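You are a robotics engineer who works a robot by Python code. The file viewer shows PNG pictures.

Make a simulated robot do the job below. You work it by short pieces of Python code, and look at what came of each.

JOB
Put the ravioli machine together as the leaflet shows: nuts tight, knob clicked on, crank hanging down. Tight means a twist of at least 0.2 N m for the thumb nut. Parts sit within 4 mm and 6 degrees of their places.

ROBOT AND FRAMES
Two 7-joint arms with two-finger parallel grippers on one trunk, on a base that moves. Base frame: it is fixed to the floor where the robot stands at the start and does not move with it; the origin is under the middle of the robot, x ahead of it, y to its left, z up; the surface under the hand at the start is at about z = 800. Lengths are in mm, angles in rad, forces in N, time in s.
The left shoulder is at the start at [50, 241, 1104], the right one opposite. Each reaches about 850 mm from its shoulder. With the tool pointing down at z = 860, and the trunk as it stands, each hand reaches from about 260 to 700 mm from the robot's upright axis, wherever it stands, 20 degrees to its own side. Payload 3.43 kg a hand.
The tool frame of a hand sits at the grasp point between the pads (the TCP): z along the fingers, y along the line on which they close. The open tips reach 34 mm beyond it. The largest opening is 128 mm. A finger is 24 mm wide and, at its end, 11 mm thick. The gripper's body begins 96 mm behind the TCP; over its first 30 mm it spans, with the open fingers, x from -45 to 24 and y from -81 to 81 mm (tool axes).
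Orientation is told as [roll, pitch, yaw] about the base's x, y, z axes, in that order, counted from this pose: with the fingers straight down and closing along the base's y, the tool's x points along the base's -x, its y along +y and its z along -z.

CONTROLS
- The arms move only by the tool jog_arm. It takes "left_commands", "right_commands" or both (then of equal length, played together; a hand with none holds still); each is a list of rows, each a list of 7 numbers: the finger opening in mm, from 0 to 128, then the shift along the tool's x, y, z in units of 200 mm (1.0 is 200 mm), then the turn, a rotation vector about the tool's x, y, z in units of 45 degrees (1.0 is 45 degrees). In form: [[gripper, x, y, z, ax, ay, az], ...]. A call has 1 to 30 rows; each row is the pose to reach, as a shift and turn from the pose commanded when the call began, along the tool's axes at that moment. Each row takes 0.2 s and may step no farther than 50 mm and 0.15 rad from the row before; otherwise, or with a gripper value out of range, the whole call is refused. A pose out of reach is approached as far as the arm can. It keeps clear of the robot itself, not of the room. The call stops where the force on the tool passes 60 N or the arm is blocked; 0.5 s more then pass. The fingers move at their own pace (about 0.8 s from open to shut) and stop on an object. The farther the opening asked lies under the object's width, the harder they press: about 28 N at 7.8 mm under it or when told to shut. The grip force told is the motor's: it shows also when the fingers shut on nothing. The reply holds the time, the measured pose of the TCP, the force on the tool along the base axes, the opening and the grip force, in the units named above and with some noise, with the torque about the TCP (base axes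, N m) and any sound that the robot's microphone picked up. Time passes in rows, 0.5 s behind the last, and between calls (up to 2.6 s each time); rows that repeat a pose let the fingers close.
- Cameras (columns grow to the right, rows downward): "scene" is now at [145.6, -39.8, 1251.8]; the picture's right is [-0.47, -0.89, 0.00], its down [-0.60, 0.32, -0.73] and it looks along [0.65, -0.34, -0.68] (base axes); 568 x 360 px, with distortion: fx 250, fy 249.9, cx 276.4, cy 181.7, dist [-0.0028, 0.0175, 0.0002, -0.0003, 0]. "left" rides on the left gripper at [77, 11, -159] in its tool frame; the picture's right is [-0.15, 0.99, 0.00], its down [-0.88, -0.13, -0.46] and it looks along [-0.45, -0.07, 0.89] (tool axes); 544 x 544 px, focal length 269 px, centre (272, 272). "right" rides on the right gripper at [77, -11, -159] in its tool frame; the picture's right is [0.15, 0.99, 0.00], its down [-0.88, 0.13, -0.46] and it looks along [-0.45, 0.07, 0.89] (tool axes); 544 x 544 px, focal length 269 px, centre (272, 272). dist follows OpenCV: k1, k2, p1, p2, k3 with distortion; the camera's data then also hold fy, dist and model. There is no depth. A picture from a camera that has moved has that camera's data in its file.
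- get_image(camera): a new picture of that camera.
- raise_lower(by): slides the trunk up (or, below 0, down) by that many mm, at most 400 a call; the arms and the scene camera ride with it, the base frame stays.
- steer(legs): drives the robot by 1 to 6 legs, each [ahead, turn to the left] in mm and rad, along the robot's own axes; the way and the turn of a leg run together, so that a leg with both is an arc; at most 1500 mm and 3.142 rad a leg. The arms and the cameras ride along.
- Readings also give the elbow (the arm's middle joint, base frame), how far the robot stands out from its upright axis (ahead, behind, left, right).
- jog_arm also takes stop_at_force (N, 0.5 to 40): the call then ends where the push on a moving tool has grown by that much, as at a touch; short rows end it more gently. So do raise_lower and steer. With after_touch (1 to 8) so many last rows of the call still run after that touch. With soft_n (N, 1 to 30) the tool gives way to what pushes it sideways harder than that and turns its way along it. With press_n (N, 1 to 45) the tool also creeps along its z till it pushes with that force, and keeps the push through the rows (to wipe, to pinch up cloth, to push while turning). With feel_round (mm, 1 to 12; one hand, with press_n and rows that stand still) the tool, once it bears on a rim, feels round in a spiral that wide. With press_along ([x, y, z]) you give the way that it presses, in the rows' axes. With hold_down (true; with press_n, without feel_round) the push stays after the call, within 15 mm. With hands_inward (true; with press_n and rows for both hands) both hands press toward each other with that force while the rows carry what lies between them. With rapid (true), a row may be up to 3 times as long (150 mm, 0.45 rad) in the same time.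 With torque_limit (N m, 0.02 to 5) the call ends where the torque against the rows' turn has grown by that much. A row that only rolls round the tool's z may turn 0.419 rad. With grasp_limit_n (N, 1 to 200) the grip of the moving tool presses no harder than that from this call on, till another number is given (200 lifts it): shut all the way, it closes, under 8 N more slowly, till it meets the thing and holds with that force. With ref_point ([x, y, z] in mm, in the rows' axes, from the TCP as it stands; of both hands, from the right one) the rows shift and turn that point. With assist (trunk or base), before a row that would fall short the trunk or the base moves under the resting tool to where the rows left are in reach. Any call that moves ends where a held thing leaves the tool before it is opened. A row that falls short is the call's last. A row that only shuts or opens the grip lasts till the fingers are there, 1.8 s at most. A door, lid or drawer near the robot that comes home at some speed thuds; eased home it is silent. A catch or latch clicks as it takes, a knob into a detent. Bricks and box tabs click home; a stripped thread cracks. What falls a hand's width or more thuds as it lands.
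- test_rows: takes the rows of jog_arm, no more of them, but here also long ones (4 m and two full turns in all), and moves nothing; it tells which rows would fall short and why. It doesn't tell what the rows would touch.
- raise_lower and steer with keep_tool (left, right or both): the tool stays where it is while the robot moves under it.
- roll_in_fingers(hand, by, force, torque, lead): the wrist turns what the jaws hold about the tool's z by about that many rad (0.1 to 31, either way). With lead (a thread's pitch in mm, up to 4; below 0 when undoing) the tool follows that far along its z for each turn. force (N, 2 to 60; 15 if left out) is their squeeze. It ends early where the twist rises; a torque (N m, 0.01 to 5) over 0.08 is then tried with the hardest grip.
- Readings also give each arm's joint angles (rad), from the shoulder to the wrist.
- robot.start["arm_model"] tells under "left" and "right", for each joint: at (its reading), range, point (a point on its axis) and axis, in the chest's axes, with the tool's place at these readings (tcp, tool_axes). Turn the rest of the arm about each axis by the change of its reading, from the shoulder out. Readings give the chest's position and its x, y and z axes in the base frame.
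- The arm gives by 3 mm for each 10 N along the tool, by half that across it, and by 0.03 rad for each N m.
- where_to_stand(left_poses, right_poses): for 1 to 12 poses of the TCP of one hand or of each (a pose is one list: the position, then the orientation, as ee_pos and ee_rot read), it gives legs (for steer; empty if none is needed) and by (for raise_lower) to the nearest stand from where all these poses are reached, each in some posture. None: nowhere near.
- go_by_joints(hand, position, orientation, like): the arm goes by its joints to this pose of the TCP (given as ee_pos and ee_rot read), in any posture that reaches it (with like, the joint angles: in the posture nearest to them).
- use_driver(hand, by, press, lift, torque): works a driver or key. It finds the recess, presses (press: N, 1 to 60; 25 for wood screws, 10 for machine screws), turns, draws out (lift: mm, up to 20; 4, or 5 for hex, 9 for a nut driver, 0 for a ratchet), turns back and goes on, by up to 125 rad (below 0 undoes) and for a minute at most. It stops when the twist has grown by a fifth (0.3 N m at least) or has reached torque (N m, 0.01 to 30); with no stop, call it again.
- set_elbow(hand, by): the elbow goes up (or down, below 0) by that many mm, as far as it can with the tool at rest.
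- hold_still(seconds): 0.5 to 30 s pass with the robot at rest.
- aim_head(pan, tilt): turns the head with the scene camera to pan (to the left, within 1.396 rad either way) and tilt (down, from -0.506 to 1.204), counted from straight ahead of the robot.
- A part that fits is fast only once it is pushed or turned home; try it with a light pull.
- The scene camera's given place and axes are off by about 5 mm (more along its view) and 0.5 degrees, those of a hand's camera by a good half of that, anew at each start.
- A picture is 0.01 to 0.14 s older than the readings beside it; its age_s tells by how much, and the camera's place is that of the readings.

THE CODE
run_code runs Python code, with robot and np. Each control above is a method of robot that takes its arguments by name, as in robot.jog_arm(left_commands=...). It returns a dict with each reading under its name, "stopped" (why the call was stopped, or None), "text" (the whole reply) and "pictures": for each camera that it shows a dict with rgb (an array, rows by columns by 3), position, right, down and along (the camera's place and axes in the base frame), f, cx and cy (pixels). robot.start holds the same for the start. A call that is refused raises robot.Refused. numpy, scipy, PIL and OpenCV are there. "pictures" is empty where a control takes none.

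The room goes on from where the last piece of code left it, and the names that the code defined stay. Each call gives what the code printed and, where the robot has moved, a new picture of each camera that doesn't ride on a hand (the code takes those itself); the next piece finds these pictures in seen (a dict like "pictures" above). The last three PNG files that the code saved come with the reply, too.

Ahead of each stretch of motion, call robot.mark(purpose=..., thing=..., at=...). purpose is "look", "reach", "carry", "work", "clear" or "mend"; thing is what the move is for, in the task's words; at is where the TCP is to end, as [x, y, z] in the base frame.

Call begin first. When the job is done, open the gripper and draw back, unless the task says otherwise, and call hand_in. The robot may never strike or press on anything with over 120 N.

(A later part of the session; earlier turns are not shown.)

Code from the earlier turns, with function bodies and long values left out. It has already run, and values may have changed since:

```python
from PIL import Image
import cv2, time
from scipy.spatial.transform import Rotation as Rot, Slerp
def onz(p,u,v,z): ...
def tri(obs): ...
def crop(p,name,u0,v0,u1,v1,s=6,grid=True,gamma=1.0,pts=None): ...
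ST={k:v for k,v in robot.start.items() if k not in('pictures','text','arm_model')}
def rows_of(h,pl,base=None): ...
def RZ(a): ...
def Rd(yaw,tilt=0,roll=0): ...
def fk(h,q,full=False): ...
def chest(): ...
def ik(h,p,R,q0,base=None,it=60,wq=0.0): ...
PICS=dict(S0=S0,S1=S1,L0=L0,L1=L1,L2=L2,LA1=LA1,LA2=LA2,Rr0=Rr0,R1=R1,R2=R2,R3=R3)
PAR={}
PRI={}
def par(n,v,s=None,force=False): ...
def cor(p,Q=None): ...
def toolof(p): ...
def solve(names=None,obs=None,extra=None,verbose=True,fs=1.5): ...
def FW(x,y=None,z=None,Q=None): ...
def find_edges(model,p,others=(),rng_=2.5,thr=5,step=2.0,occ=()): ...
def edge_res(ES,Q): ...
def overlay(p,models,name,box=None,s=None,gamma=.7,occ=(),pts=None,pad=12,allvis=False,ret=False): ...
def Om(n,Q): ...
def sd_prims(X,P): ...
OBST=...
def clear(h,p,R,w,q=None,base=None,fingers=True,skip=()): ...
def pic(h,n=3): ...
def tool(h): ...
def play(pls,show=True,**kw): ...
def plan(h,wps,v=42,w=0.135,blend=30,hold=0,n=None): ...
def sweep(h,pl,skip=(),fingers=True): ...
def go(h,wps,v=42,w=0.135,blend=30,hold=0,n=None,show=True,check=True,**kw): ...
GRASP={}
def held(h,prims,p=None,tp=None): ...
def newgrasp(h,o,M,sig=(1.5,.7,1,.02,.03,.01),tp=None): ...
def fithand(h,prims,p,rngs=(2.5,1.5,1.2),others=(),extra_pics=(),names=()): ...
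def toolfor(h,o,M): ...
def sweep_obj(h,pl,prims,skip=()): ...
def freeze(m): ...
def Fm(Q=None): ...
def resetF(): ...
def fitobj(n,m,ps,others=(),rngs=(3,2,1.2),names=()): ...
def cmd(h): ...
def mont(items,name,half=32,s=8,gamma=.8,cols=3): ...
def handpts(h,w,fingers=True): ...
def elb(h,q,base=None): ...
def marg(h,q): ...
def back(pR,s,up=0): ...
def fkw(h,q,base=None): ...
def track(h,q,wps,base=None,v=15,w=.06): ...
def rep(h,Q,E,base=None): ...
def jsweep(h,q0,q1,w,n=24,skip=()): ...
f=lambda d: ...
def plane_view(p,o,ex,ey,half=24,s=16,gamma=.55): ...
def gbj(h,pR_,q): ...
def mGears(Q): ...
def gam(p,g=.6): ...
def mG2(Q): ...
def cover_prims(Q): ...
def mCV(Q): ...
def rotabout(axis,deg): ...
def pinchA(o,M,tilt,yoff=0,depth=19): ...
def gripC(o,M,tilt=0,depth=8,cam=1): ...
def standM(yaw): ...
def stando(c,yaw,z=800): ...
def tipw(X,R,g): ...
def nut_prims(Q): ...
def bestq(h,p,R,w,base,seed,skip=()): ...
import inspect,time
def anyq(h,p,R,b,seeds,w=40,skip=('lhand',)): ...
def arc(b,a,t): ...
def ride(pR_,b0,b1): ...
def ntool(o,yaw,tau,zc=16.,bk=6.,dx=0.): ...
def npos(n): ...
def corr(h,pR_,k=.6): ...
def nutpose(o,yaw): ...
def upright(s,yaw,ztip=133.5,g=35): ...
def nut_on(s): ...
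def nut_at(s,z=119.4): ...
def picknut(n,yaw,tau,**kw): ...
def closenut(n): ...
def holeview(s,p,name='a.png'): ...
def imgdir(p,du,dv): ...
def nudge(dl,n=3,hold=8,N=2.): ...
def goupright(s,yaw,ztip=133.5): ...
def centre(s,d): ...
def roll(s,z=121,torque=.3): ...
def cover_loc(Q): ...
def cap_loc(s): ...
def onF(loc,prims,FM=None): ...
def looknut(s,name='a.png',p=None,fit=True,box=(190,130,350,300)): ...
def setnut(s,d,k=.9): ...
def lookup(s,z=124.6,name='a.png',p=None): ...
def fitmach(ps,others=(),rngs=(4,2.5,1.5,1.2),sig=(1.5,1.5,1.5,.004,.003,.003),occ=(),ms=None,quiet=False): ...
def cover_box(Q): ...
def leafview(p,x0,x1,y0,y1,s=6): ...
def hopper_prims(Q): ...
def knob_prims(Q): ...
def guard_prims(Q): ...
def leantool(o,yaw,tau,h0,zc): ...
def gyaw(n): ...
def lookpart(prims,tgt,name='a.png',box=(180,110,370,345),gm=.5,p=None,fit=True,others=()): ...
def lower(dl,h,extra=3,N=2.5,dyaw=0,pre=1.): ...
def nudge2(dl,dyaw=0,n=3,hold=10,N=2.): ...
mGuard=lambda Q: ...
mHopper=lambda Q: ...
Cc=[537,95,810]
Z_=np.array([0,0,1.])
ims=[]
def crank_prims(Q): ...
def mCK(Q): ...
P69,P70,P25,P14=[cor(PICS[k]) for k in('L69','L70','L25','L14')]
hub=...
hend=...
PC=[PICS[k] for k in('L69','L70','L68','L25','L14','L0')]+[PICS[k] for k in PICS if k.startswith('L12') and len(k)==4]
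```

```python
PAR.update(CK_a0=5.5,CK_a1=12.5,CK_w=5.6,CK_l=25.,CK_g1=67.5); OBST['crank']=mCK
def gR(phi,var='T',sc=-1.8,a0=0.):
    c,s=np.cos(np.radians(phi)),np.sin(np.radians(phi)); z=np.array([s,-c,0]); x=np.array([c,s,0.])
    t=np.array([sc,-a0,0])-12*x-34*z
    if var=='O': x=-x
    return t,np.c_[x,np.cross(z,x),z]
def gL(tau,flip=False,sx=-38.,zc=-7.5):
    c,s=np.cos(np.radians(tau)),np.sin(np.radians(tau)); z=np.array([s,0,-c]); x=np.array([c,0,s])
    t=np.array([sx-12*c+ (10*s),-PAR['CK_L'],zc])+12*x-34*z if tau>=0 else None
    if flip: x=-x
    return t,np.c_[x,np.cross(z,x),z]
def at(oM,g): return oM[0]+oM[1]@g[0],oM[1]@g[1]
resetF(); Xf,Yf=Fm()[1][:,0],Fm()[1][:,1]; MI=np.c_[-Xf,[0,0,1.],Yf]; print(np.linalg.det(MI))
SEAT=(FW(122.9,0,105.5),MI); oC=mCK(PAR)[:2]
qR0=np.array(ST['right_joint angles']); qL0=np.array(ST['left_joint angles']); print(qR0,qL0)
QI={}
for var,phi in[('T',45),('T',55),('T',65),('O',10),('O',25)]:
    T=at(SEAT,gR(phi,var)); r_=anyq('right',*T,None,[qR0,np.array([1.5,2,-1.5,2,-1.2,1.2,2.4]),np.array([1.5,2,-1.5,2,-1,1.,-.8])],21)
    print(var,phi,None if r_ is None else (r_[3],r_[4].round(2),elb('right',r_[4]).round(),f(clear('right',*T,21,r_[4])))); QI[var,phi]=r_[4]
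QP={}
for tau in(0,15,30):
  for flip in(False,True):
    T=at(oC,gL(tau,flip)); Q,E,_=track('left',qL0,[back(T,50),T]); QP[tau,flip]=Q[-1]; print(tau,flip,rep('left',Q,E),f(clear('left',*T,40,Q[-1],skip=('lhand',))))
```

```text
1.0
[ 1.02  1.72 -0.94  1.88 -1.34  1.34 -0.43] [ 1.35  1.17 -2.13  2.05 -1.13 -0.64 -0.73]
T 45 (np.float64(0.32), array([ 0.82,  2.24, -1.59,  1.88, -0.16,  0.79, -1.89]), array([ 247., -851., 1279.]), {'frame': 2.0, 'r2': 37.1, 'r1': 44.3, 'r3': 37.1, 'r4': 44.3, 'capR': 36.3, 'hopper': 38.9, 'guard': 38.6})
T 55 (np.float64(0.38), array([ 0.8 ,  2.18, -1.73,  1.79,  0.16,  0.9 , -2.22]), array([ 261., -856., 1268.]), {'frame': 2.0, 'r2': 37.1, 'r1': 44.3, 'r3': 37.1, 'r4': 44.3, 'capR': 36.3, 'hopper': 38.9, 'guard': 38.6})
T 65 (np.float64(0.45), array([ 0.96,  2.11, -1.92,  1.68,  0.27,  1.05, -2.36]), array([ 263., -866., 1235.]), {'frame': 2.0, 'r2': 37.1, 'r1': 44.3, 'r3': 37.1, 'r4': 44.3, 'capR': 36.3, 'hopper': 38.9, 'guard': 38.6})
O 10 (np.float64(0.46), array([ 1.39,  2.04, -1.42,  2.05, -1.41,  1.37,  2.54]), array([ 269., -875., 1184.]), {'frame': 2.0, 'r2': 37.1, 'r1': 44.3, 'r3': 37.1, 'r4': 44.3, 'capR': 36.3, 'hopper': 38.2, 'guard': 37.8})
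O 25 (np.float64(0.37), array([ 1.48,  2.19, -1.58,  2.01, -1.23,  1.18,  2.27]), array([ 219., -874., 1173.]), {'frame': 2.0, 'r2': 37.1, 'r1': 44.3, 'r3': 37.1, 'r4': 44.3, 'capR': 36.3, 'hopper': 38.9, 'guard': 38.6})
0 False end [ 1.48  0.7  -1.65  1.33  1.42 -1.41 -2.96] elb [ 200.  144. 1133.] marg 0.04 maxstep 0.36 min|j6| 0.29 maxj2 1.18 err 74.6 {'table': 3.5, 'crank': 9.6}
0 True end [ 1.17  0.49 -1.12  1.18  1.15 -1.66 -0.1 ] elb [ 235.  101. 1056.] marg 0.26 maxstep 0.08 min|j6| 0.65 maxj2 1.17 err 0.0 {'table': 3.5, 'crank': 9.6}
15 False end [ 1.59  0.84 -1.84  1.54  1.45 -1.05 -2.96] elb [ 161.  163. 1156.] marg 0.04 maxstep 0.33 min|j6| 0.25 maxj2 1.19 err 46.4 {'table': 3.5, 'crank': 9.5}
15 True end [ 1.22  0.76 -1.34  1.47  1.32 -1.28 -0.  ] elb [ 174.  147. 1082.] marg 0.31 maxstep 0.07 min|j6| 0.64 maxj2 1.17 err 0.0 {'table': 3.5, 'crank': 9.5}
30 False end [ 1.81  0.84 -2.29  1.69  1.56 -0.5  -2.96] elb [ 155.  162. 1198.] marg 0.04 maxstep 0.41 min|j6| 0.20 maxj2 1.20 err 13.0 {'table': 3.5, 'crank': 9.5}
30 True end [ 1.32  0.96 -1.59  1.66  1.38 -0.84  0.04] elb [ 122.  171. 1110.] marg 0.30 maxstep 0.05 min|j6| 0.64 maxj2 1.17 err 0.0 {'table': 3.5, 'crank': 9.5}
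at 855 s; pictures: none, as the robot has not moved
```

```python
def handprims(w): return [('b',-14,14,-w/2-18,w/2+18,-96,2),('b',-12,12,-w/2-11,w/2+11,2,34),('b',-46,28,-67,67,-152,-96),('b',0,102,-28,28,-198,-145),('c',2,0,0,52,-290,-145)]
def handgap(TL,TR,wl=21,wr=38):
    X=TR[0]+handpts('right',wr)@TR[1].T; X=np.r_[X,[TR[0]-TR[1][:,2]*s for s in(220,)]]
    return sd_prims((X-TL[0])@TL[1],handprims(wl)).min()
for tau in(0,15,30):
    T=at(oC,gL(tau)); QP[tau,False]=ik('left',*T,np.array([1.4,.8,-1.6,1.4,-1.6,1.3,.1]))[0]; print(tau,QP[tau,False].round(2))
I4=(np.zeros(3),np.eye(3))
for (var,phi) in QI:
    print(var,phi,[(tau,flip,round(handgap(gL(tau,flip),gR(phi,var)))) for tau in(0,15,30) for flip in(False,True)])
rng=np.random.default_rng(1); res=[]; t0=time.time()
W7=np.array([1,1.5,1,1.5,.7,.8,.6])
def trav(a,b): d=np.abs(a-b)*W7; return d.max()+.25*d.sum()
while time.time()-t0<50:
    var,phi=[('T',55),('T',45),('O',10),('O',25)][rng.integers(4)]; tau=[0,15,30][rng.integers(3)]; flip=bool(rng.integers(2))
    psi=rng.uniform(20,130); tl=rng.uniform(20,95); ro=rng.uniform(-180,180); pos=np.array([rng.uniform(400,580),rng.uniform(-400,-80),rng.uniform(930,1060)])
    RR=Rd(180+psi,-tl)@RZ(ro); g=gR(phi,var); Mc=RR@g[1].T; oM=(pos,Mc); TL=at(oM,gL(tau,flip)); TR=at(oM,g)
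    if TL[1][2,2]>.1 or TL[1][1,2]>.3: continue
    ql,e,a=ik('left',*TL,QP[tau,flip],it=30)
    if e>1 or a>.01 or marg('left',ql)<.3: continue
    qr,e,a=ik('right',*TR,QI[var,phi],it=30)
    if e>1 or a>.01 or marg('right',qr)<.25: continue
    cost=trav(qL0,QP[tau,flip])+trav(QP[tau,flip],ql)+trav(qR0,qr)+trav(qr,QI[var,phi])
    res.append((round(cost,2),var,phi,tau,flip,round(psi),round(tl),round(ro),pos.round(),ql.round(2),qr.round(2)))
res.sort(key=lambda x:x[0]); print(len(res))
for r_ in res[:14]: print(r_)
```

```text
0 [ 1.44  0.54 -1.63  1.18 -1.62  1.41 -0.04]
15 [ 1.39  0.77 -1.59  1.47 -1.69  1.16  0.02]
30 [ 1.3   0.96 -1.56  1.66 -1.77  0.85  0.04]
T 45 [(0, False, 12), (0, True, 12), (15, False, 16), (15, True, 16), (30, False, 21), (30, True, 21)]
T 55 [(0, False, 12), (0, True, 12), (15, False, 15), (15, True, 15), (30, False, 19), (30, True, 19)]
T 65 [(0, False, 11), (0, True, 11), (15, False, 13), (15, True, 13), (30, False, 17), (30, True, 17)]
O 10 [(0, False, 24), (0, True, 24), (15, False, 24), (15, True, 24), (30, False, 27), (30, True, 27)]
O 25 [(0, False, 18), (0, True, 18), (15, False, 19), (15, True, 19), (30, False, 22), (30, True, 22)]
36
(np.float64(8.03), 'O', 10, 30, False, 98, 29, 48, array([ 517., -366., 1056.]), array([ 1.58,  0.51, -1.53,  1.82, -1.14,  0.68, -2.34]), array([ 1.68,  1.17, -1.19,  2.14, -1.15,  1.45,  0.62]))
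(np.float64(8.09), 'O', 25, 30, False, 112, 28, 52, array([ 498., -375.,  960.]), array([ 1.87,  0.42, -2.03,  2.04, -1.82,  0.31, -1.63]), array([ 1.85,  1.23, -1.73,  2.2 , -1.16,  1.19,  0.31]))
(np.float64(8.67), 'O', 10, 0, False, 124, 57, 122, array([ 446., -344., 1036.]), array([ 1.4 ,  0.33, -1.29,  1.57, -1.06,  1.39, -2.11]), array([ 1.78,  1.36, -1.74,  2.13, -0.62,  1.08,  0.94]))
(np.float64(8.73), 'O', 10, 30, False, 112, 55, 61, array([ 556., -305., 1042.]), array([ 1.68,  0.31, -1.39,  1.47, -1.26,  1.32, -2.16]), array([ 1.8 ,  1.17, -1.71,  1.84, -0.67,  1.04, -0.01]))
(np.float64(8.83), 'O', 10, 30, True, 126, 47, 68, array([ 511., -369.,  995.]), array([ 1.63,  0.41, -1.55,  1.86,  1.74, -0.94, -1.74]), array([ 1.84,  1.24, -1.81,  1.92, -0.71,  1.22, -0.06]))
(np.float64(8.92), 'O', 10, 0, False, 94, 45, 76, array([ 562., -299.,  986.]), array([ 1.47,  0.39, -1.48,  1.47, -1.21,  0.93, -2.65]), array([ 1.59,  1.22, -1.52,  2.09, -1.22,  0.89,  0.88]))
(np.float64(9.37), 'O', 25, 0, True, 106, 43, 79, array([ 567., -357., 1015.]), array([ 1.39,  0.27, -1.29,  1.57,  1.58, -0.99, -2.43]), array([ 1.87,  1.28, -1.74,  1.93, -0.89,  1.12,  0.51]))
(np.float64(9.57), 'T', 55, 30, False, 122, 31, -128, array([ 462., -320., 1020.]), array([ 1.97,  0.48, -1.6 ,  2.21, -1.72,  1.06, -1.8 ]), array([ 1.33,  0.92, -0.92,  2.13, -1.21,  1.54, -2.68]))
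(np.float64(9.65), 'O', 10, 15, True, 100, 39, 38, array([ 542., -234., 1040.]), array([ 1.65,  0.85, -1.64,  2.12,  1.25, -0.58, -1.78]), array([ 1.64,  0.87, -1.33,  1.94, -1.27,  1.17,  0.43]))
(np.float64(9.67), 'O', 10, 0, False, 124, 62, 103, array([ 559., -298., 1008.]), array([ 1.53,  0.25, -1.37,  1.34, -1.28,  1.36, -2.14]), array([ 1.68,  1.04, -1.8 ,  1.59, -0.43,  1.17,  0.29]))
(np.float64(9.82), 'O', 25, 15, True, 115, 49, 76, array([ 536., -375.,  948.]), array([ 1.46,  0.21, -1.45,  1.58,  1.6 , -1.08, -2.24]), array([ 2.03,  1.31, -2.2 ,  1.94, -0.67,  0.99, -0.01]))
(np.float64(9.9), 'O', 10, 0, True, 129, 38, 108, array([ 449., -281., 1034.]), array([ 1.04,  0.67, -0.99,  1.96,  1.8 , -1.13, -2.14]), array([ 1.63,  0.93, -1.35,  2.02, -1.  ,  1.29,  1.17]))
(np.float64(10.32), 'O', 25, 0, True, 124, 52, 90, array([ 552., -319.,  971.]), array([ 1.31,  0.34, -1.26,  1.66,  1.45, -1.15, -2.18]), array([ 1.88,  1.05, -2.04,  1.7 , -0.52,  1.08,  0.11]))
(np.float64(10.34), 'T', 45, 15, True, 116, 42, -104, array([ 507., -279.,  957.]), array([ 1.5 ,  0.5 , -1.45,  1.77,  1.66, -1.03, -2.63]), array([ 1.25,  1.01, -1.17,  1.99, -1.22,  1.17, -2.53]))
at 855 s; pictures: none, as the robot has not moved
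```

```python
from scipy.optimize import minimize
def armpts(h,q):
    cpos,cR=chest(); pp=fk(h,q,True)[2]@cR.T+cpos; p,R=fkw(h,q)
    return np.r_[[pp[1]+(pp[3]-pp[1])*s for s in np.linspace(0,1,8)],[pp[3]+(pp[5]-pp[3])*s for s in np.linspace(0,1,8)],[p-R[:,2]*s for s in(160,200)]]
def armgap(ql,qr): return np.linalg.norm(armpts('left',ql)[:,None]-armpts('right',qr)[None],axis=2).min()-110
PHI,TAU=15,28
gRR=gR(PHI,'O',a0=5.); gLL=gL(TAU,sx=-40)
qI=ik('right',*at(SEAT,gRR),QI['O',10])[0]; qP=ik('left',*at(oC,gLL),QP[30,False])[0]; print(qI,qP,handgap(gLL,gRR))
def hov(x):
    RR=Rd(180+x[3],-x[4])@RZ(x[5]); return (np.array(x[:3],float),RR@gRR[1].T)
SK=[k for k in OBST if k not in('leaflet','cover','hopper','nFL','nFR','table')]
def ev(x,show=False):
    oM=hov(x); TL,TR=at(oM,gLL),at(oM,gRR)
    ql,e1,a1=ik('left',*TL,np.array([1.58,.55,-1.55,1.8,-1.2,.8,-2.2]),it=25); qr,e2,a2=ik('right',*TR,np.array([1.7,1.17,-1.4,2.,-1.,1.2,.4]),it=25)
    cl=min(min(clear('left',*TL,21,ql,skip=SK).values()),min(clear('right',*TR,38,qr,skip=SK).values())); ag=armgap(ql,qr)
    mg=min(marg('left',ql),marg('right',qr)); t=trav(qP,ql)+trav(qR0,qr)+trav(qr,qI)
    if show: print(np.round(x),ql.round(2),qr.round(2),'clear',cl,'arms',round(ag),'marg',round(mg,2),'trav',round(t,2),TL[1][:,2],TR[1][:,2],elb('left',ql).round(),elb('right',qr).round())
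    return t+(e1+e2)*.2+(a1+a2)*50+max(0,70-cl)*.05+max(0,90-ag)*.03+max(0,.5-mg)*8+max(0,.6-abs(ql[5]))*3+max(0,.6-ql[1])*3
t0=time.time(); x0=np.array([520,-320,1010,100,40,55.])
r_=minimize(ev,x0,method='Nelder-Mead',options=dict(maxfev=500,initial_simplex=np.r_[[x0],x0+np.diag([-30,40,30,12,12,15])])); ev(x0,True); ev(r_.x,True); print(time.time()-t0); XH=r_.x
```

```text
[ 1.42  2.1  -1.49  2.04 -1.36  1.29  2.45] [ 1.31  0.94 -1.56  1.65 -1.76  0.89  0.04] 21.406936550126584
[ 520. -320. 1010.  100.   40.   55.] [ 1.6   0.48 -1.52  1.69 -1.18  0.95 -2.46] [ 1.67  1.21 -1.46  2.16 -1.18  1.06  0.57] clear 113.2 arms 187 marg 0.35 trav 5.97 [ 0.25 -0.64 -0.73] [-0.11  0.63 -0.77] [ 257.  105. 1169.] [ 491. -768. 1173.]
[ 523. -351. 1024.  115.   37.   51.] [ 1.81  0.51 -1.72  2.01 -1.6   0.66 -1.68] [ 1.67  1.18 -1.41  2.01 -1.    1.29  0.17] clear 127.7 arms 187 marg 0.5 trav 5.53 [ 0.47 -0.55 -0.69] [-0.25  0.55 -0.79] [ 243.  108. 1222.] [ 497. -762. 1175.]
36.760958671569824
at 855 s; pictures: none, as the robot has not moved
```

```python
XH=np.array([520,-345,1005,112,38,52.]); ev(XH,True)
pc,Rc=cmd('right'); up=(pc+[0,0,42],Rc,62)
robot.mark(purpose='clear',thing='hopper',at=[float(x) for x in up[0]])
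pl=[(pc,Rc,62)]*2+plan('right',[up],v=25); print(f(sweep('right',pl)))
r=play({'right':pl},grasp_limit_n=7)
p=pic('right'); resetF(); fitmach([p],rngs=(3,2,1.2)); overlay(p,[mHopper,mGuard],'a.png',gamma=.6,box=(130,110,380,345))
GL=at(mCK(PAR)[:2],gLL); HL=back(GL,40,10); qHL=ik('left',*HL,qP)[0]
print(GL[0],qHL,jsweep('left',qL0,qHL,50,skip=('lhand',)))
for s in np.linspace(0,1,6):
    p_,R_=fkw('left',qL0+(qHL-qL0)*s); print(p_.round(),R_[:,2].round(2))
```

```text
[ 520. -345. 1005.  112.   38.   52.] [ 1.74  0.52 -1.7   1.98 -1.54  0.67 -1.84] [ 1.63  1.2  -1.43  2.06 -1.05  1.2   0.22] clear 120.1 arms 187 marg 0.45 trav 5.56 [ 0.43 -0.57 -0.7 ] [-0.23  0.57 -0.79] [ 244.  112. 1203.] [ 494. -766. 1169.]
{'r2': 22.8, 'r1': 39.9, 'r3': 25.6, 'r4': 25.2, 'hopper': 7.5, 'guard': 17.3}
R t 857.0 p [660.0, -629.7, 1018.9] r [0.005, 0.317, -2.09] F [0.1, -0.2, 0.2] T [-0.05, -0.01, 0.0] w 62.2 g 0.1 stop: None
   > right joints allow a turn about the tool's z of: [3.316, -2.443]
   > stops so far: 1
   err [-0.84  0.78 -0.36] [ 0.42 -0.28 -1.06]
frame shift [-1.09  0.47  0.41  0.59 -0.66  0.27] med res [(163, 0.2), (74, 0.31), (44, 0.24), (177, 0.13)]
a.png box (130, 110, 380, 345) s 5
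[520.86  77.54 839.15] [ 1.38  1.02 -1.53  1.75 -1.71  0.98  0.04] {'lstand': 79.7, 'table': 39.5, 'crank': 19.5}
[489.  25. 896.] [ 0.98 -0.12 -0.18]
[508.  -7. 894.] [ 0.91 -0.31 -0.28]
[516. -18. 887.] [ 0.81 -0.4  -0.43]
[517.  -4. 878.] [ 0.69 -0.39 -0.6 ]
[513.  31. 875.] [ 0.58 -0.29 -0.76]
[503.  82. 884.] [ 0.45 -0.12 -0.88]
at 857 s; pictures: scene, a.png
```

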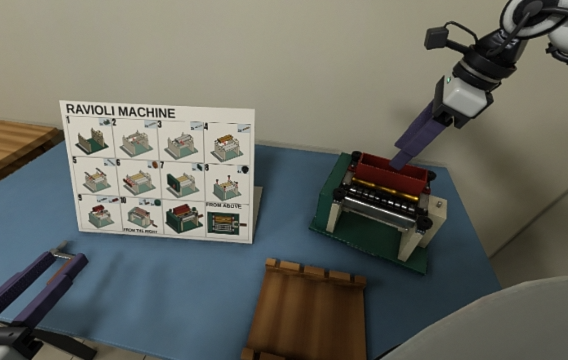

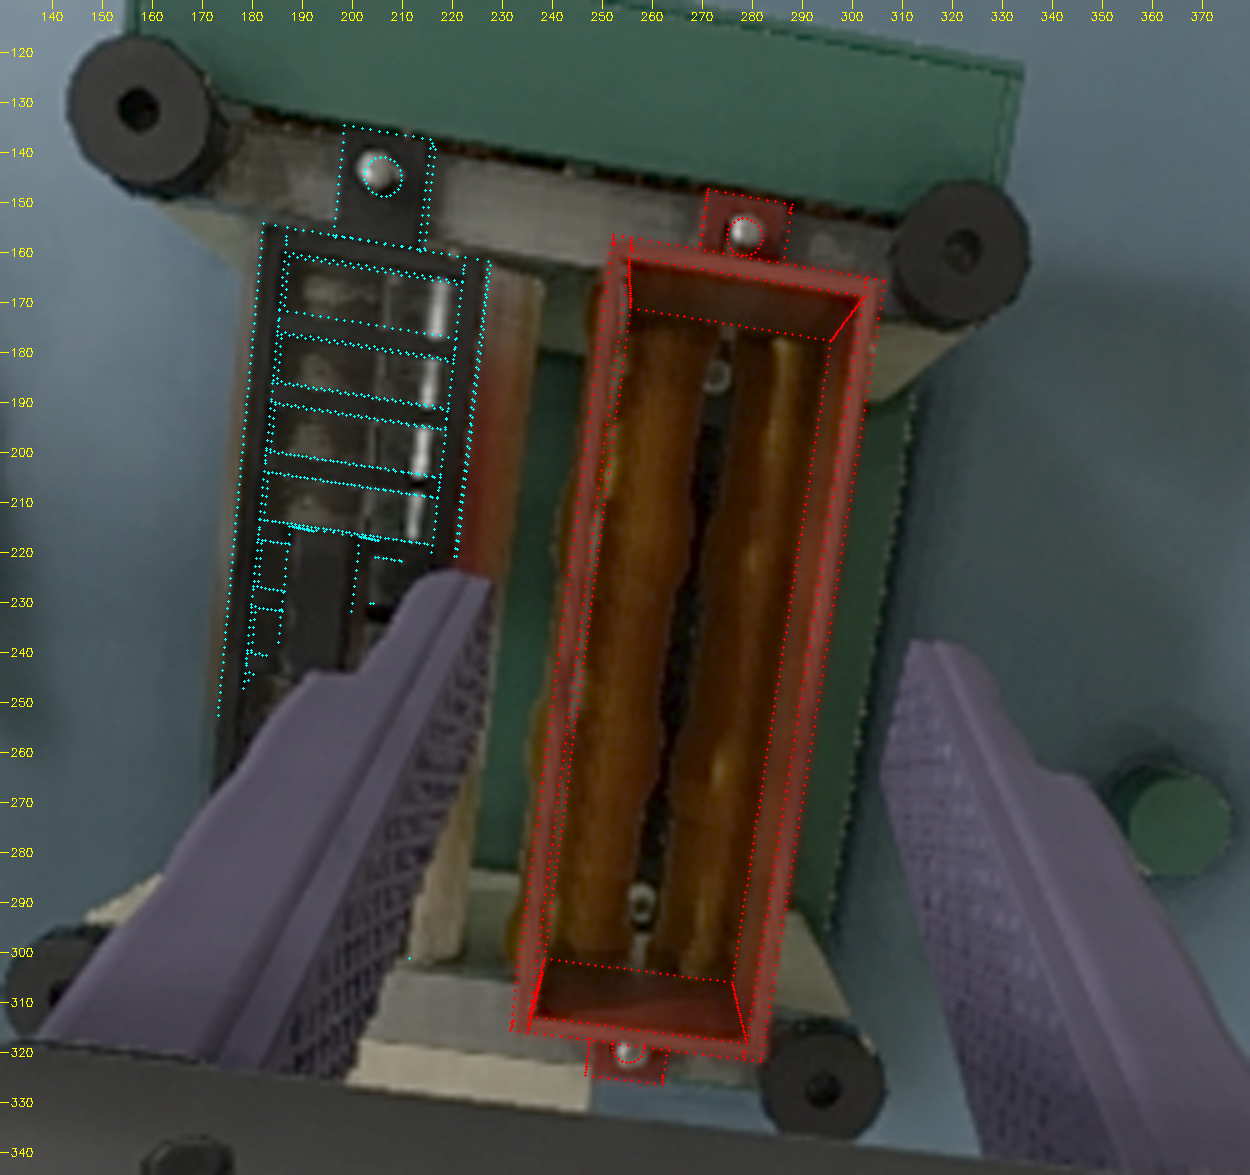

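```python
HL=back(GL,42,22); qHL=ik('left',*HL,qP)[0]; js=jsweep('left',qL0,qHL,50,skip=('lhand',)); print(js); assert min(js.values())>22
robot.mark(purpose='reach',thing='crank',at=[float(x) for x in GL[0]])
r=gbj('left',HL,qHL)
p=pic('left'); pCh=p
fitobj('CK',mCK,[p],[],rngs=(4,2.5,1.5)); overlay(p,[mCK],'a.png',gamma=.7,pad=30)
```

```text
{'table': 49.5, 'crank': 30.2}
L t 859.8 p [501.3, 83.6, 897.8] r [0.0, 0.492, 2.889] F [-0.1, 0.6, 0.1] T [-0.01, -0.03, 0.05] w 50.0 g 0.0 stop: None
   > stops so far: 1
[1.412, 1.035, -1.518, 1.759, -1.684, 1.012, 0.04] err [-0.27 -2.11  0.64] [-2.1  -2.89  2.43]
cost 26.2 n 195
CK_x=586.6±0.1; CK_y=119.5±0.2; CK_yaw=-0.2503±0.0033
a.png box (165, 149, 311, 297) s 9
at 860 s; pictures: scene, a.png
```

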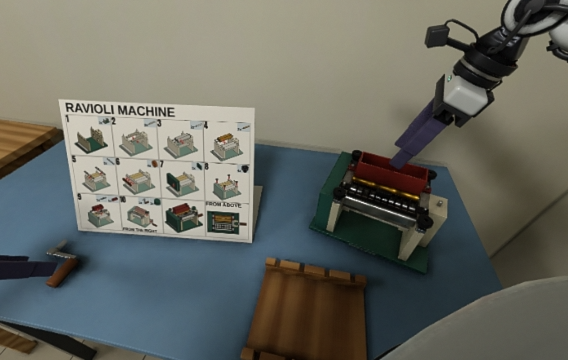

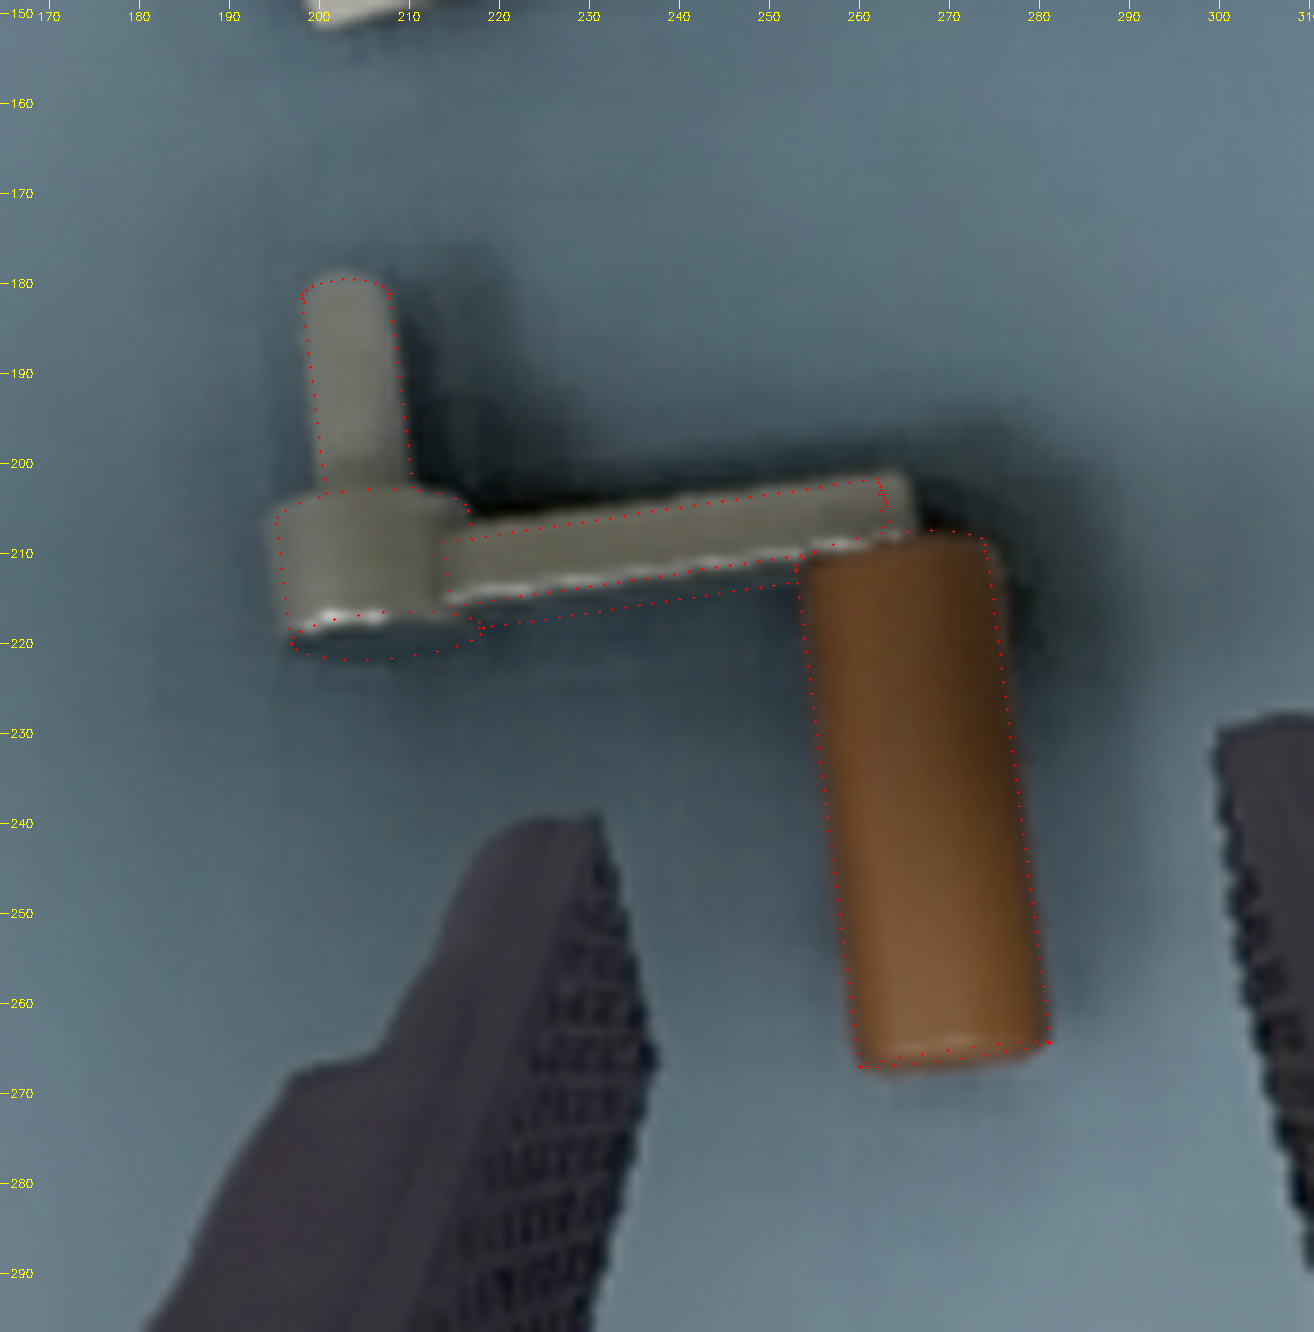

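```python
for k in('r','l','R','h','a0','a1','L','G','g0','g1'): PRI['CK_'+k]=(PAR['CK_'+k],1.2)
PAR['CK_z']=10.7
fitobj('CK',mCK,[p],[],rngs=(2.5,1.5,1.2),names=['CK_'+k for k in('r','l','R','h','a0','a1','L','G','g0','g1')])
gLL=gL(TAU,sx=-38,zc=-7.2); GL=at(mCK(PAR)[:2],gLL); a=corr('left',GL,.5)
r=go('left',[(*a,38)],v=18)
p=pic('left'); fitobj('CK',mCK,[p],[],rngs=(3,2,1.2)); tp,tR=toolof(p); o,M,_=mCK(PAR); c=tR.T@(o+M@[-38,-PAR['CK_L'],0]-tp); print('handle in tool',c,'corner',(tp+tR@[-12,0,34])[2]-800)
assert abs(c[1])<2.5
pc,Rc=cmd('left'); r=play({'left':[(pc+(tR[:,1]*c[1]*.6 if abs(c[1])>1.2 else 0),Rc,0)]},grasp_limit_n=7)
p=pic('left'); fitobj('CK',mCK,[p],[],rngs=(3,2,1.2)); overlay(p,[mCK],'a.png',gamma=.7,pad=30)
o,M,_=mCK(PAR); newgrasp('left',o,M,sig=(1,.6,1,.03,.03,.02),tp=toolof(p)); print(GRASP['left'])
```

```text
cost 8.5 n 214
CK_x=587.2±0.3; CK_y=119.9±0.2; CK_yaw=-0.2655±0.0055; CK_r=4.9153±0.1977; CK_l=25.0±0.5; CK_R=10.8±0.3; CK_h=14.3±0.4; CK_a0=4.3±0.3; CK_a1=12.4±0.3; CK_L=57.9±0.4; CK_G=10.8±0.2; CK_g0=12.9±0.5; CK_g1=67.8±0.4
L t 861.4 p [524.1, 77.7, 839.3] r [0.004, 0.49, 2.877] F [0.5, -0.1, 0.3] T [-0.02, 0.01, -0.03] w 38.0 g 0.0 stop: None
   > left joints allow a turn about the tool's z of: [2.967, -2.967]
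   > stops so far: 1
   err [ 0.57 -3.41 -0.58] [-3.68 -2.91  3.85]
cost 9.5 n 231
CK_x=587.8±0.1; CK_y=118.4±0.1; CK_yaw=-0.2671±0.0023
handle in tool [-3.38 -0.93 29.44] corner 2.610704967982201
L t 862.9 p [523.7, 78.4, 838.8] r [0.003, 0.49, 2.877] F [-1.2, 0.2, -0.1] T [0.01, 0.0, 0.01] w 22.0 g 4.5 stop: None
   > left joints allow a turn about the tool's z of: [2.967, -2.967]
   > stops so far: 1
   err [-1.1  -2.22  0.42] [-3.77 -2.54  4.09]
cost 6.7 n 200
CK_x=585.7±0.1; CK_y=118.4±0.1; CK_yaw=-0.2544±0.0025
a.png box (143, 151, 310, 325) s 8
(array([ 29.85, -57.38,  48.15]), array([[ 0.88, -0.01,  0.47],
       [-0.01, -1.  ,  0.  ],
       [ 0.47, -0.01, -0.88]]))
at 863 s; pictures: scene, a.png
```

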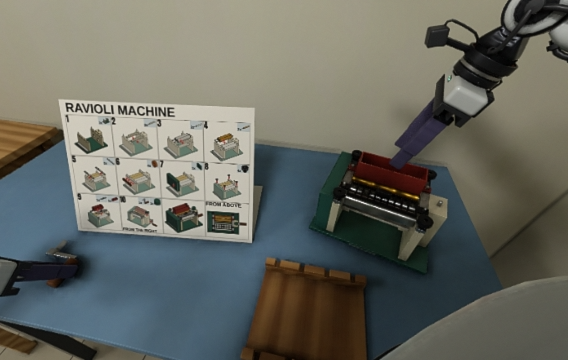

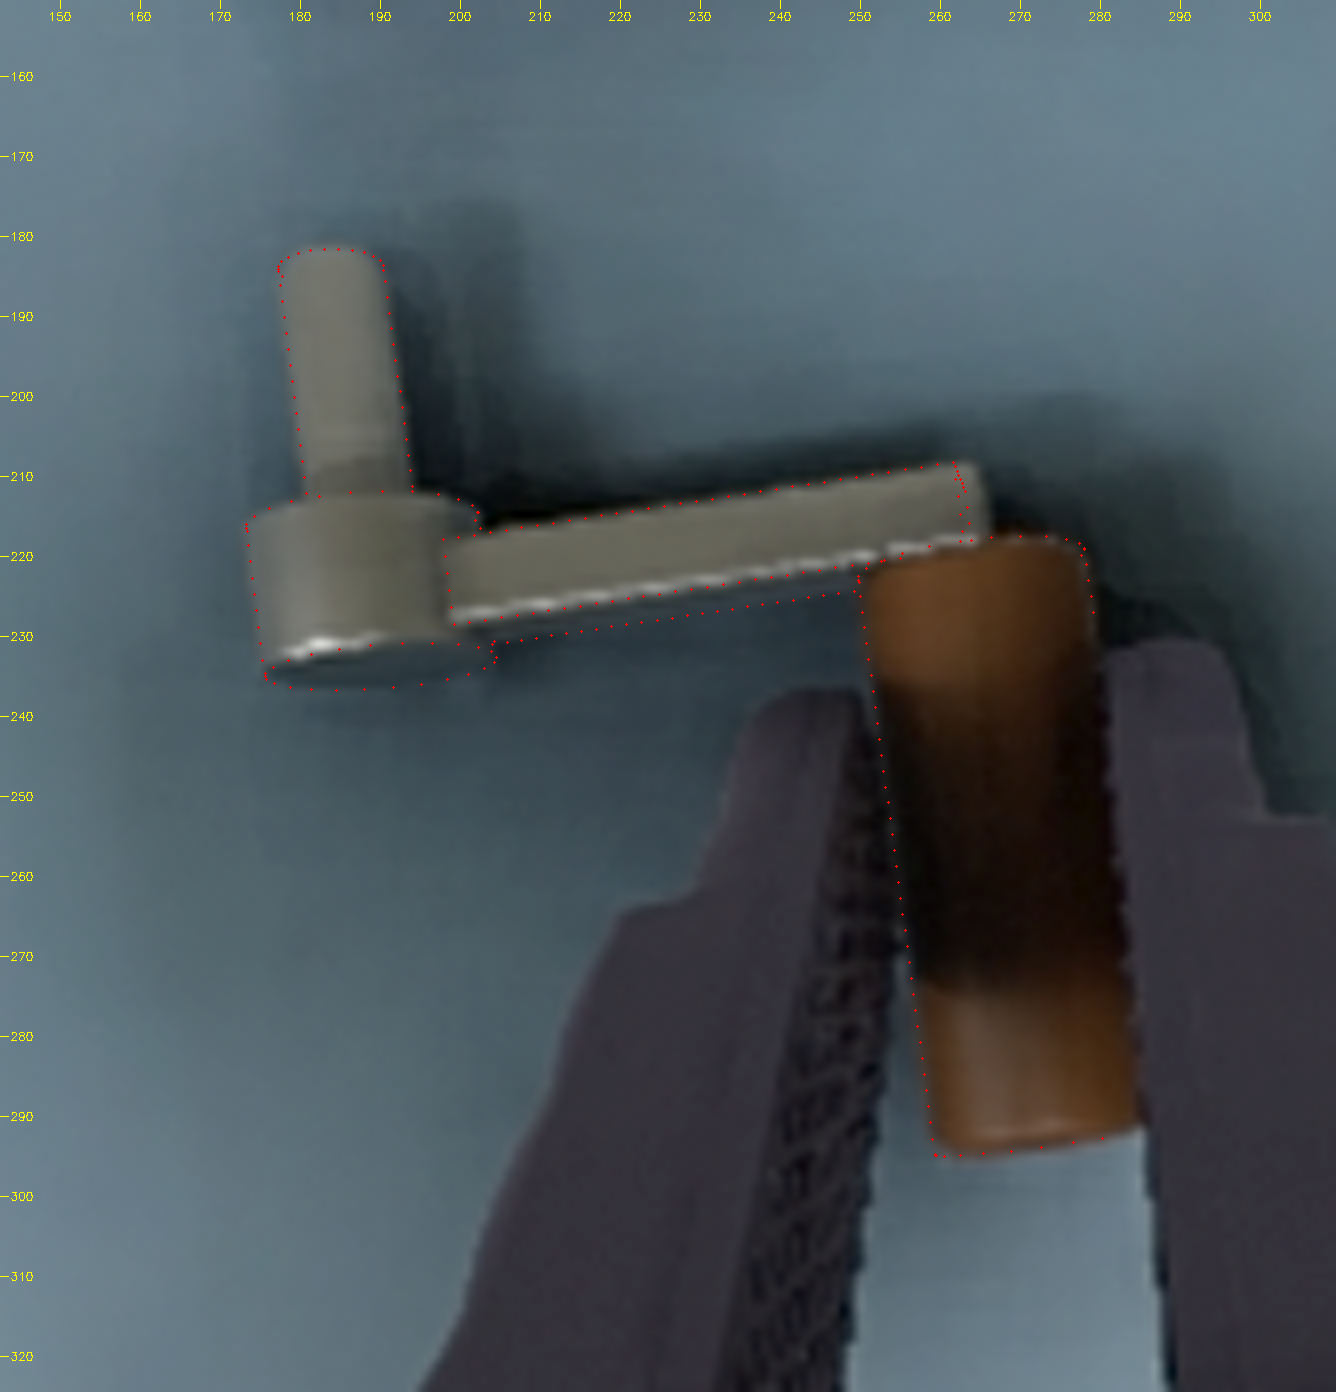

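```python
OBST.pop('crank',None); OBST.pop('lhand',None)
gRR=gR(PHI,'O',a0=5.); oH=hov(XH); TLh=toolfor('left',*oH); TRh=at(oH,gRR); PRh=back(TRh,50)
pcl,Rcl=cmd('left'); pcr,Rcr=cmd('right'); qL0=np.array(ST['left_joint angles']); qR0=np.array(ST['right_joint angles'])
sl=Slerp([0,1],Rot.from_matrix([Rcl,TLh[1]]))
wl=[(pcl+[-4,0,55],Rcl,0),(np.array([500,-60,975.]),sl(.45).as_matrix(),0),(*TLh,0)]
wr=[(pcr+[-20,20,25],Rcr,40),(*PRh,40)]
pll=plan('left',wl,v=42,blend=35); plr=plan('right',wr,v=42,blend=30,n=len(pll))
Ql,E,_=track('left',qL0,wl); print(rep('left',Ql,E)); Qr,E,_=track('right',qR0,wr+[TRh]); print(rep('right',Qr,E))
print(len(pll),f(sweep('left',pll[1:])),f(sweep_obj('left',pll[1:],crank_prims)),f(sweep('right',plr)))
print([round(handgap(a[:2],b[:2],22,40)) for a,b in zip(pll,plr)])
print(robot.test_rows(left_commands=rows_of('left',pll+[pll[-1]],cmd('left')),right_commands=rows_of('right',plr+[(*TRh,40)],cmd('right')))['text'])
```

```text
end [ 1.58  0.52 -1.52  1.98 -1.63  0.83 -1.84] elb [ 246.  115. 1159.] marg 0.38 maxstep 0.06 min|j6| 0.81 maxj2 1.03 err 0.0
end [ 1.13  1.09 -0.81  2.06 -1.21  1.43  0.33] elb [ 502. -747. 1101.] marg 0.37 maxstep 0.04 min|j6| 1.43 maxj2 1.69 err 0.0
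22 {'table': 43.7} {'table': 39.8} {'hopper': 24.3}
[633, 624, 607, 584, 553, 522, 494, 468, 446, 426, 399, 363, 326, 289, 254, 219, 185, 153, 123, 92, 71, 65]
every row is in reach
at 863 s; pictures: scene
```

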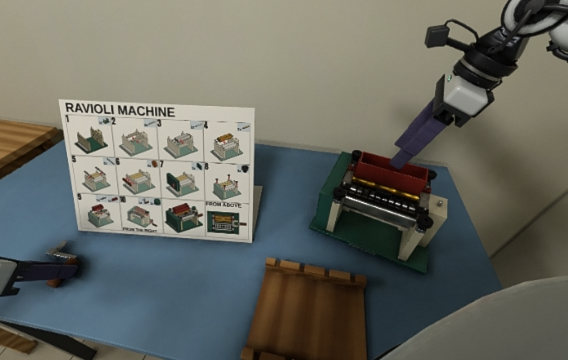

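```python
robot.mark(purpose='carry',thing='crank',at=[float(x) for x in TLh[0]])
r=play({'left':[(pcl,Rcl,0)]+pll,'right':[(pcr,Rcr,62)]+plr},grasp_limit_n=26)
print(ST['left_joint angles'],ST['right_joint angles'])
pl_=pic('left'); m=fithand('left',crank_prims,pl_,rngs=(3,2,1.2)); overlay(pl_,[m],'a.png',gamma=.7,pad=30)
pr_=pic('right'); mCw=freeze(m); overlay(pr_,[mCw],'b.png',gamma=.7,pad=40)
```

```text
L t 867.8 p [522.4, -264.6, 1009.1] r [-0.752, -0.28, 0.362] F [-0.5, 0.2, -0.6] T [0.03, 0.02, -0.01] w 20.7 g 26.8 stop: None
R t 867.8 p [546.5, -381.1, 1072.7] r [-0.552, 0.39, -2.21] F [-1.0, -0.4, -0.1] T [0.03, 0.01, 0.04] w 40.0 g 0.0 stop: None
   > left joints allow a turn about the tool's z of: [1.047, -4.887]
   > right joints allow a turn about the tool's z of: [2.793, -3.316]
   > stops so far: 1
   err [ 0.98 -1.47 -0.96] [-1.13  4.45  3.77]
   err [ 0.37  0.34 -0.35] [-1.5  -1.94 -6.02]
[1.539, 0.524, -1.485, 1.981, -1.66, 0.857, -1.841] [1.178, 1.154, -0.754, 2.014, -1.11, 1.515, 0.293]
cost 24.6 n 215
H_x=0.0±0.2; H_y=-0.1±0.1; H_z=0.1±0.4; H_r0=0.0069±0.0107; H_r1=0.0088±0.0094; H_r2=0.0041±0.0056
a.png box (143, 151, 309, 324) s 8
b.png box (216, 106, 331, 307) s 6
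at 868 s; pictures: scene, a.png, b.png
```

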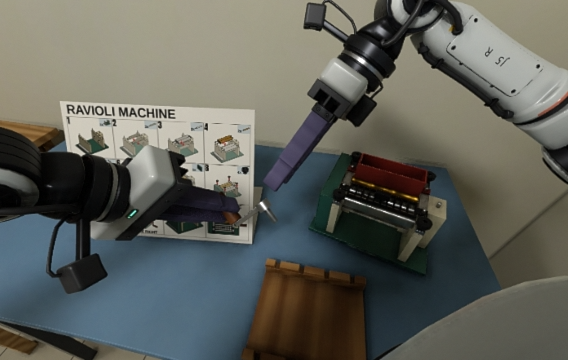

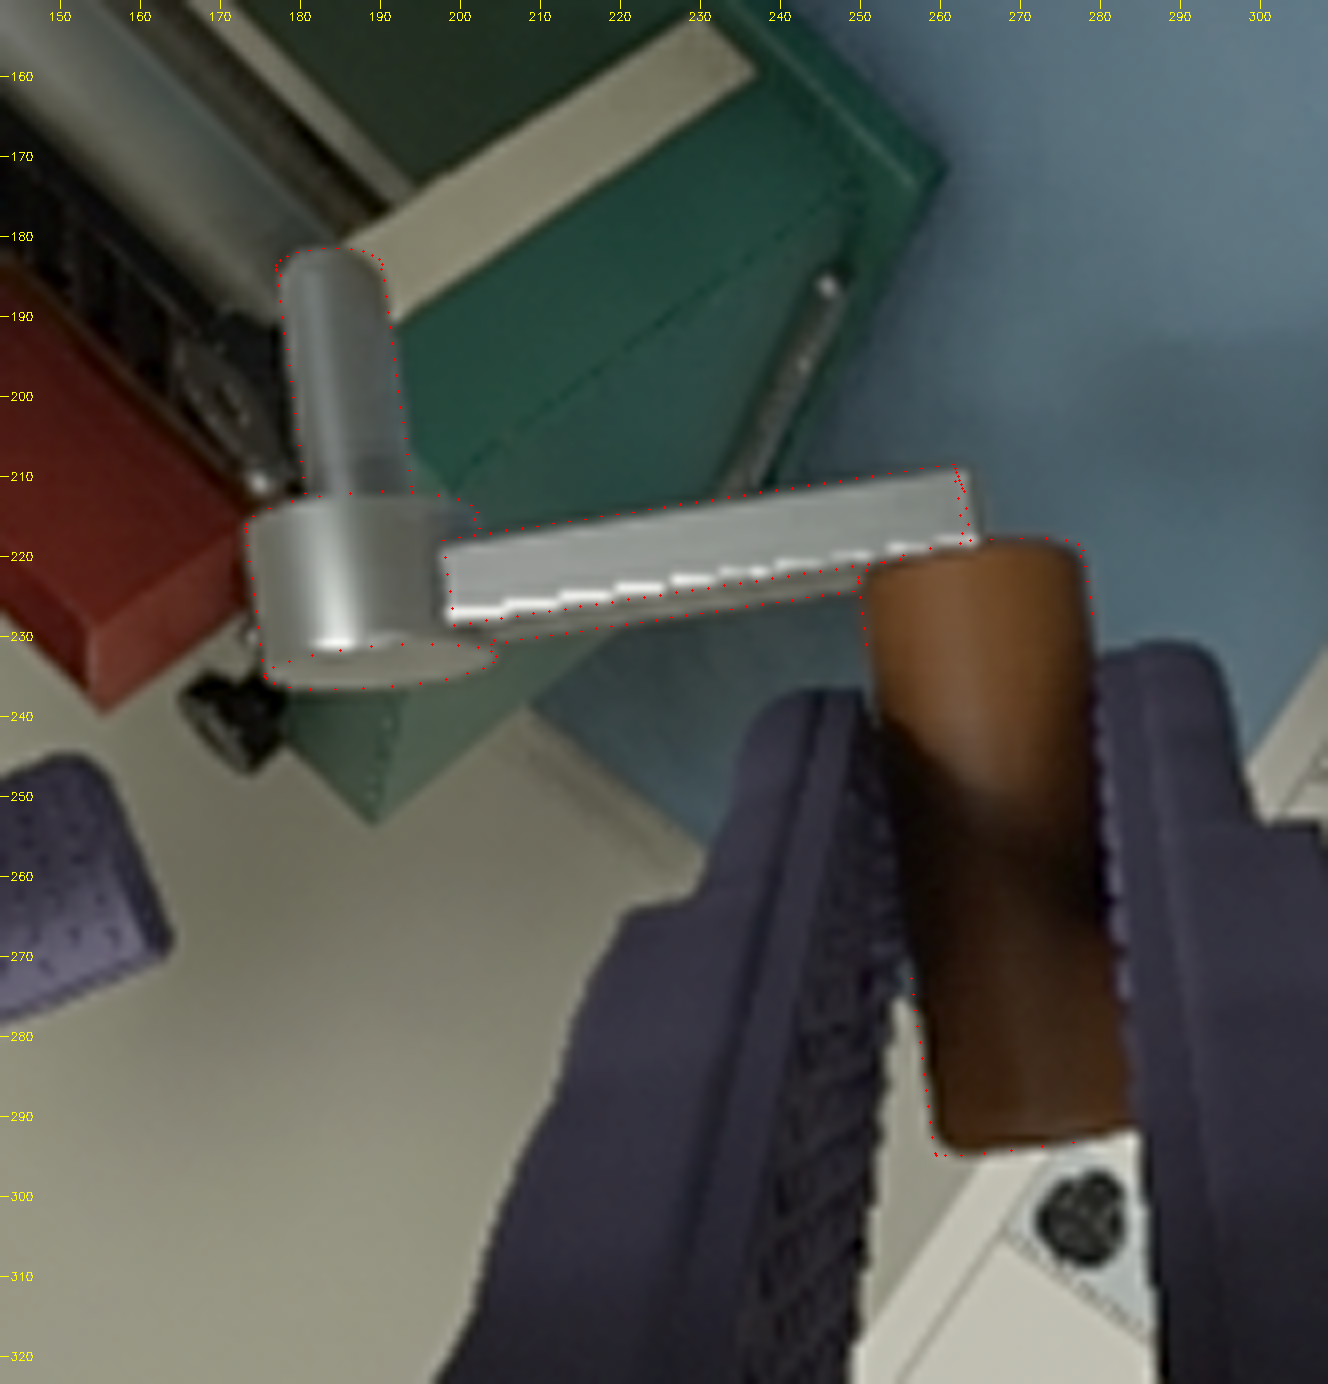

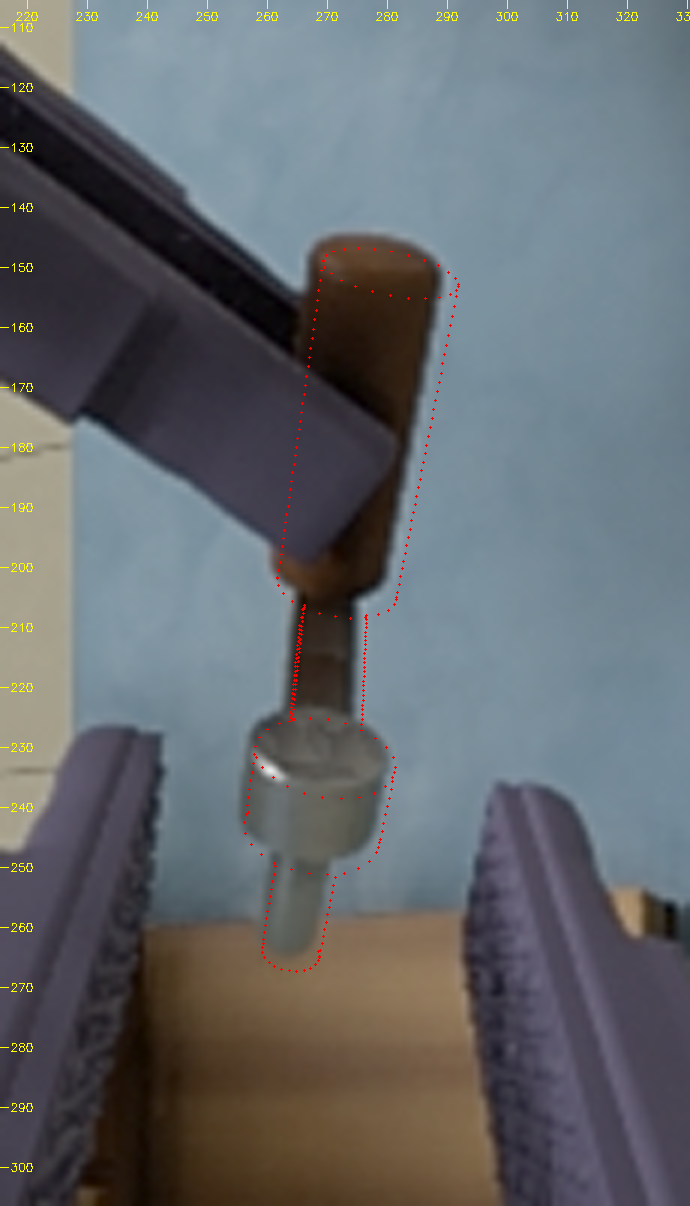

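```python
oW,MW,_=mCw(PAR)
XN=['X_x','X_y','X_z','X_a','X_b','X_c']
def resetX(s=(2.5,2.5,2.5,.01,.01,.01)):
    for n,sg in zip(XN,s): par(n,0,sg,True)
def mX(Q): return oW+np.array([Q['X_x'],Q['X_y'],Q['X_z']]),cv2.Rodrigues(np.array([Q['X_a'],Q['X_b'],Q['X_c']]))[0]@MW,crank_prims(Q)
def fitX(p,rngs=(4,2.5,1.5,1.2)):
    resetX()
    for i,rg in enumerate(rngs):
        ES=[find_edges(mX,p,[],rng_=rg,occ=[(*tool('left'),ST['left_width'])])]
        solve(XN,obs=[],extra=lambda Q:edge_res(ES,Q),fs=max(.8,rg*.5),verbose=i==len(rngs)-1)
fitX(pr_); overlay(pr_,[mX],'b.png',gamma=.7,pad=30)
T=at(mX(PAR)[:2],gRR); a=corr('right',T,.5); print(T[0],TRh[0],handgap(tool('left'),T,21,34))
robot.mark(purpose='reach',thing='crank',at=[float(x) for x in T[0]])
r=go('right',[(*a,34)],v=16,grasp_limit_n=7)
pr_=pic('right'); fitX(pr_); tp,tR=toolof(pr_); o,M,_=mX(PAR)
print('corner in crank',M.T@(tp+tR@[-12,0,34]-o),'angles',np.degrees(Rot.from_matrix(gRR[1].T@M.T@tR).as_rotvec()))
overlay(pr_,[mX],'b.png',gamma=.7,pad=30)
pl_=pic('left'); tr=tool('right'); w=ST['right_width']
mF=lambda Q:(tr[0],tr[1],[('b',-12,12,w/2,w/2+11,0,34),('b',-12,12,-w/2-11,-w/2,0,34)])
overlay(pl_,[mF,held('left',crank_prims,pl_)],'a.png',gamma=.7,box=(110,170,260,300))
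```

```text
cost 10.2 n 156
X_x=-0.7±0.4; X_y=2.6±0.4; X_z=-0.7±1.0; X_a=0.0±0.0; X_b=-0.0±0.0; X_c=0.0±0.0
b.png box (225, 114, 319, 295) s 7
[ 535.88 -349.93 1032.35] [ 535.09 -350.72 1034.05] 18.878691939101003
R t 869.3 p [534.7, -349.9, 1030.7] r [-0.564, 0.391, -2.205] F [0.7, 0.7, -1.4] T [0.0, 0.01, 0.0] w 34.2 g 0.1 stop: None
   > right joints allow a turn about the tool's z of: [2.793, -3.316]
   > stops so far: 1
   err [ 0.99  1.82 -1.04] [-1.44  0.49 -0.36]
cost 9.4 n 160
X_x=0.0±0.4; X_y=3.0±0.3; X_z=0.2±0.8; X_a=0.0±0.0; X_b=0.0±0.0; X_c=0.0±0.0
corner in crank [-1.52 -7.05 -0.49] angles [-0.02 -0.03 -0.01]
b.png box (220, 117, 324, 322) s 6
a.png box (110, 170, 260, 300) s 9
at 869 s; pictures: scene, b.png, a.png
```

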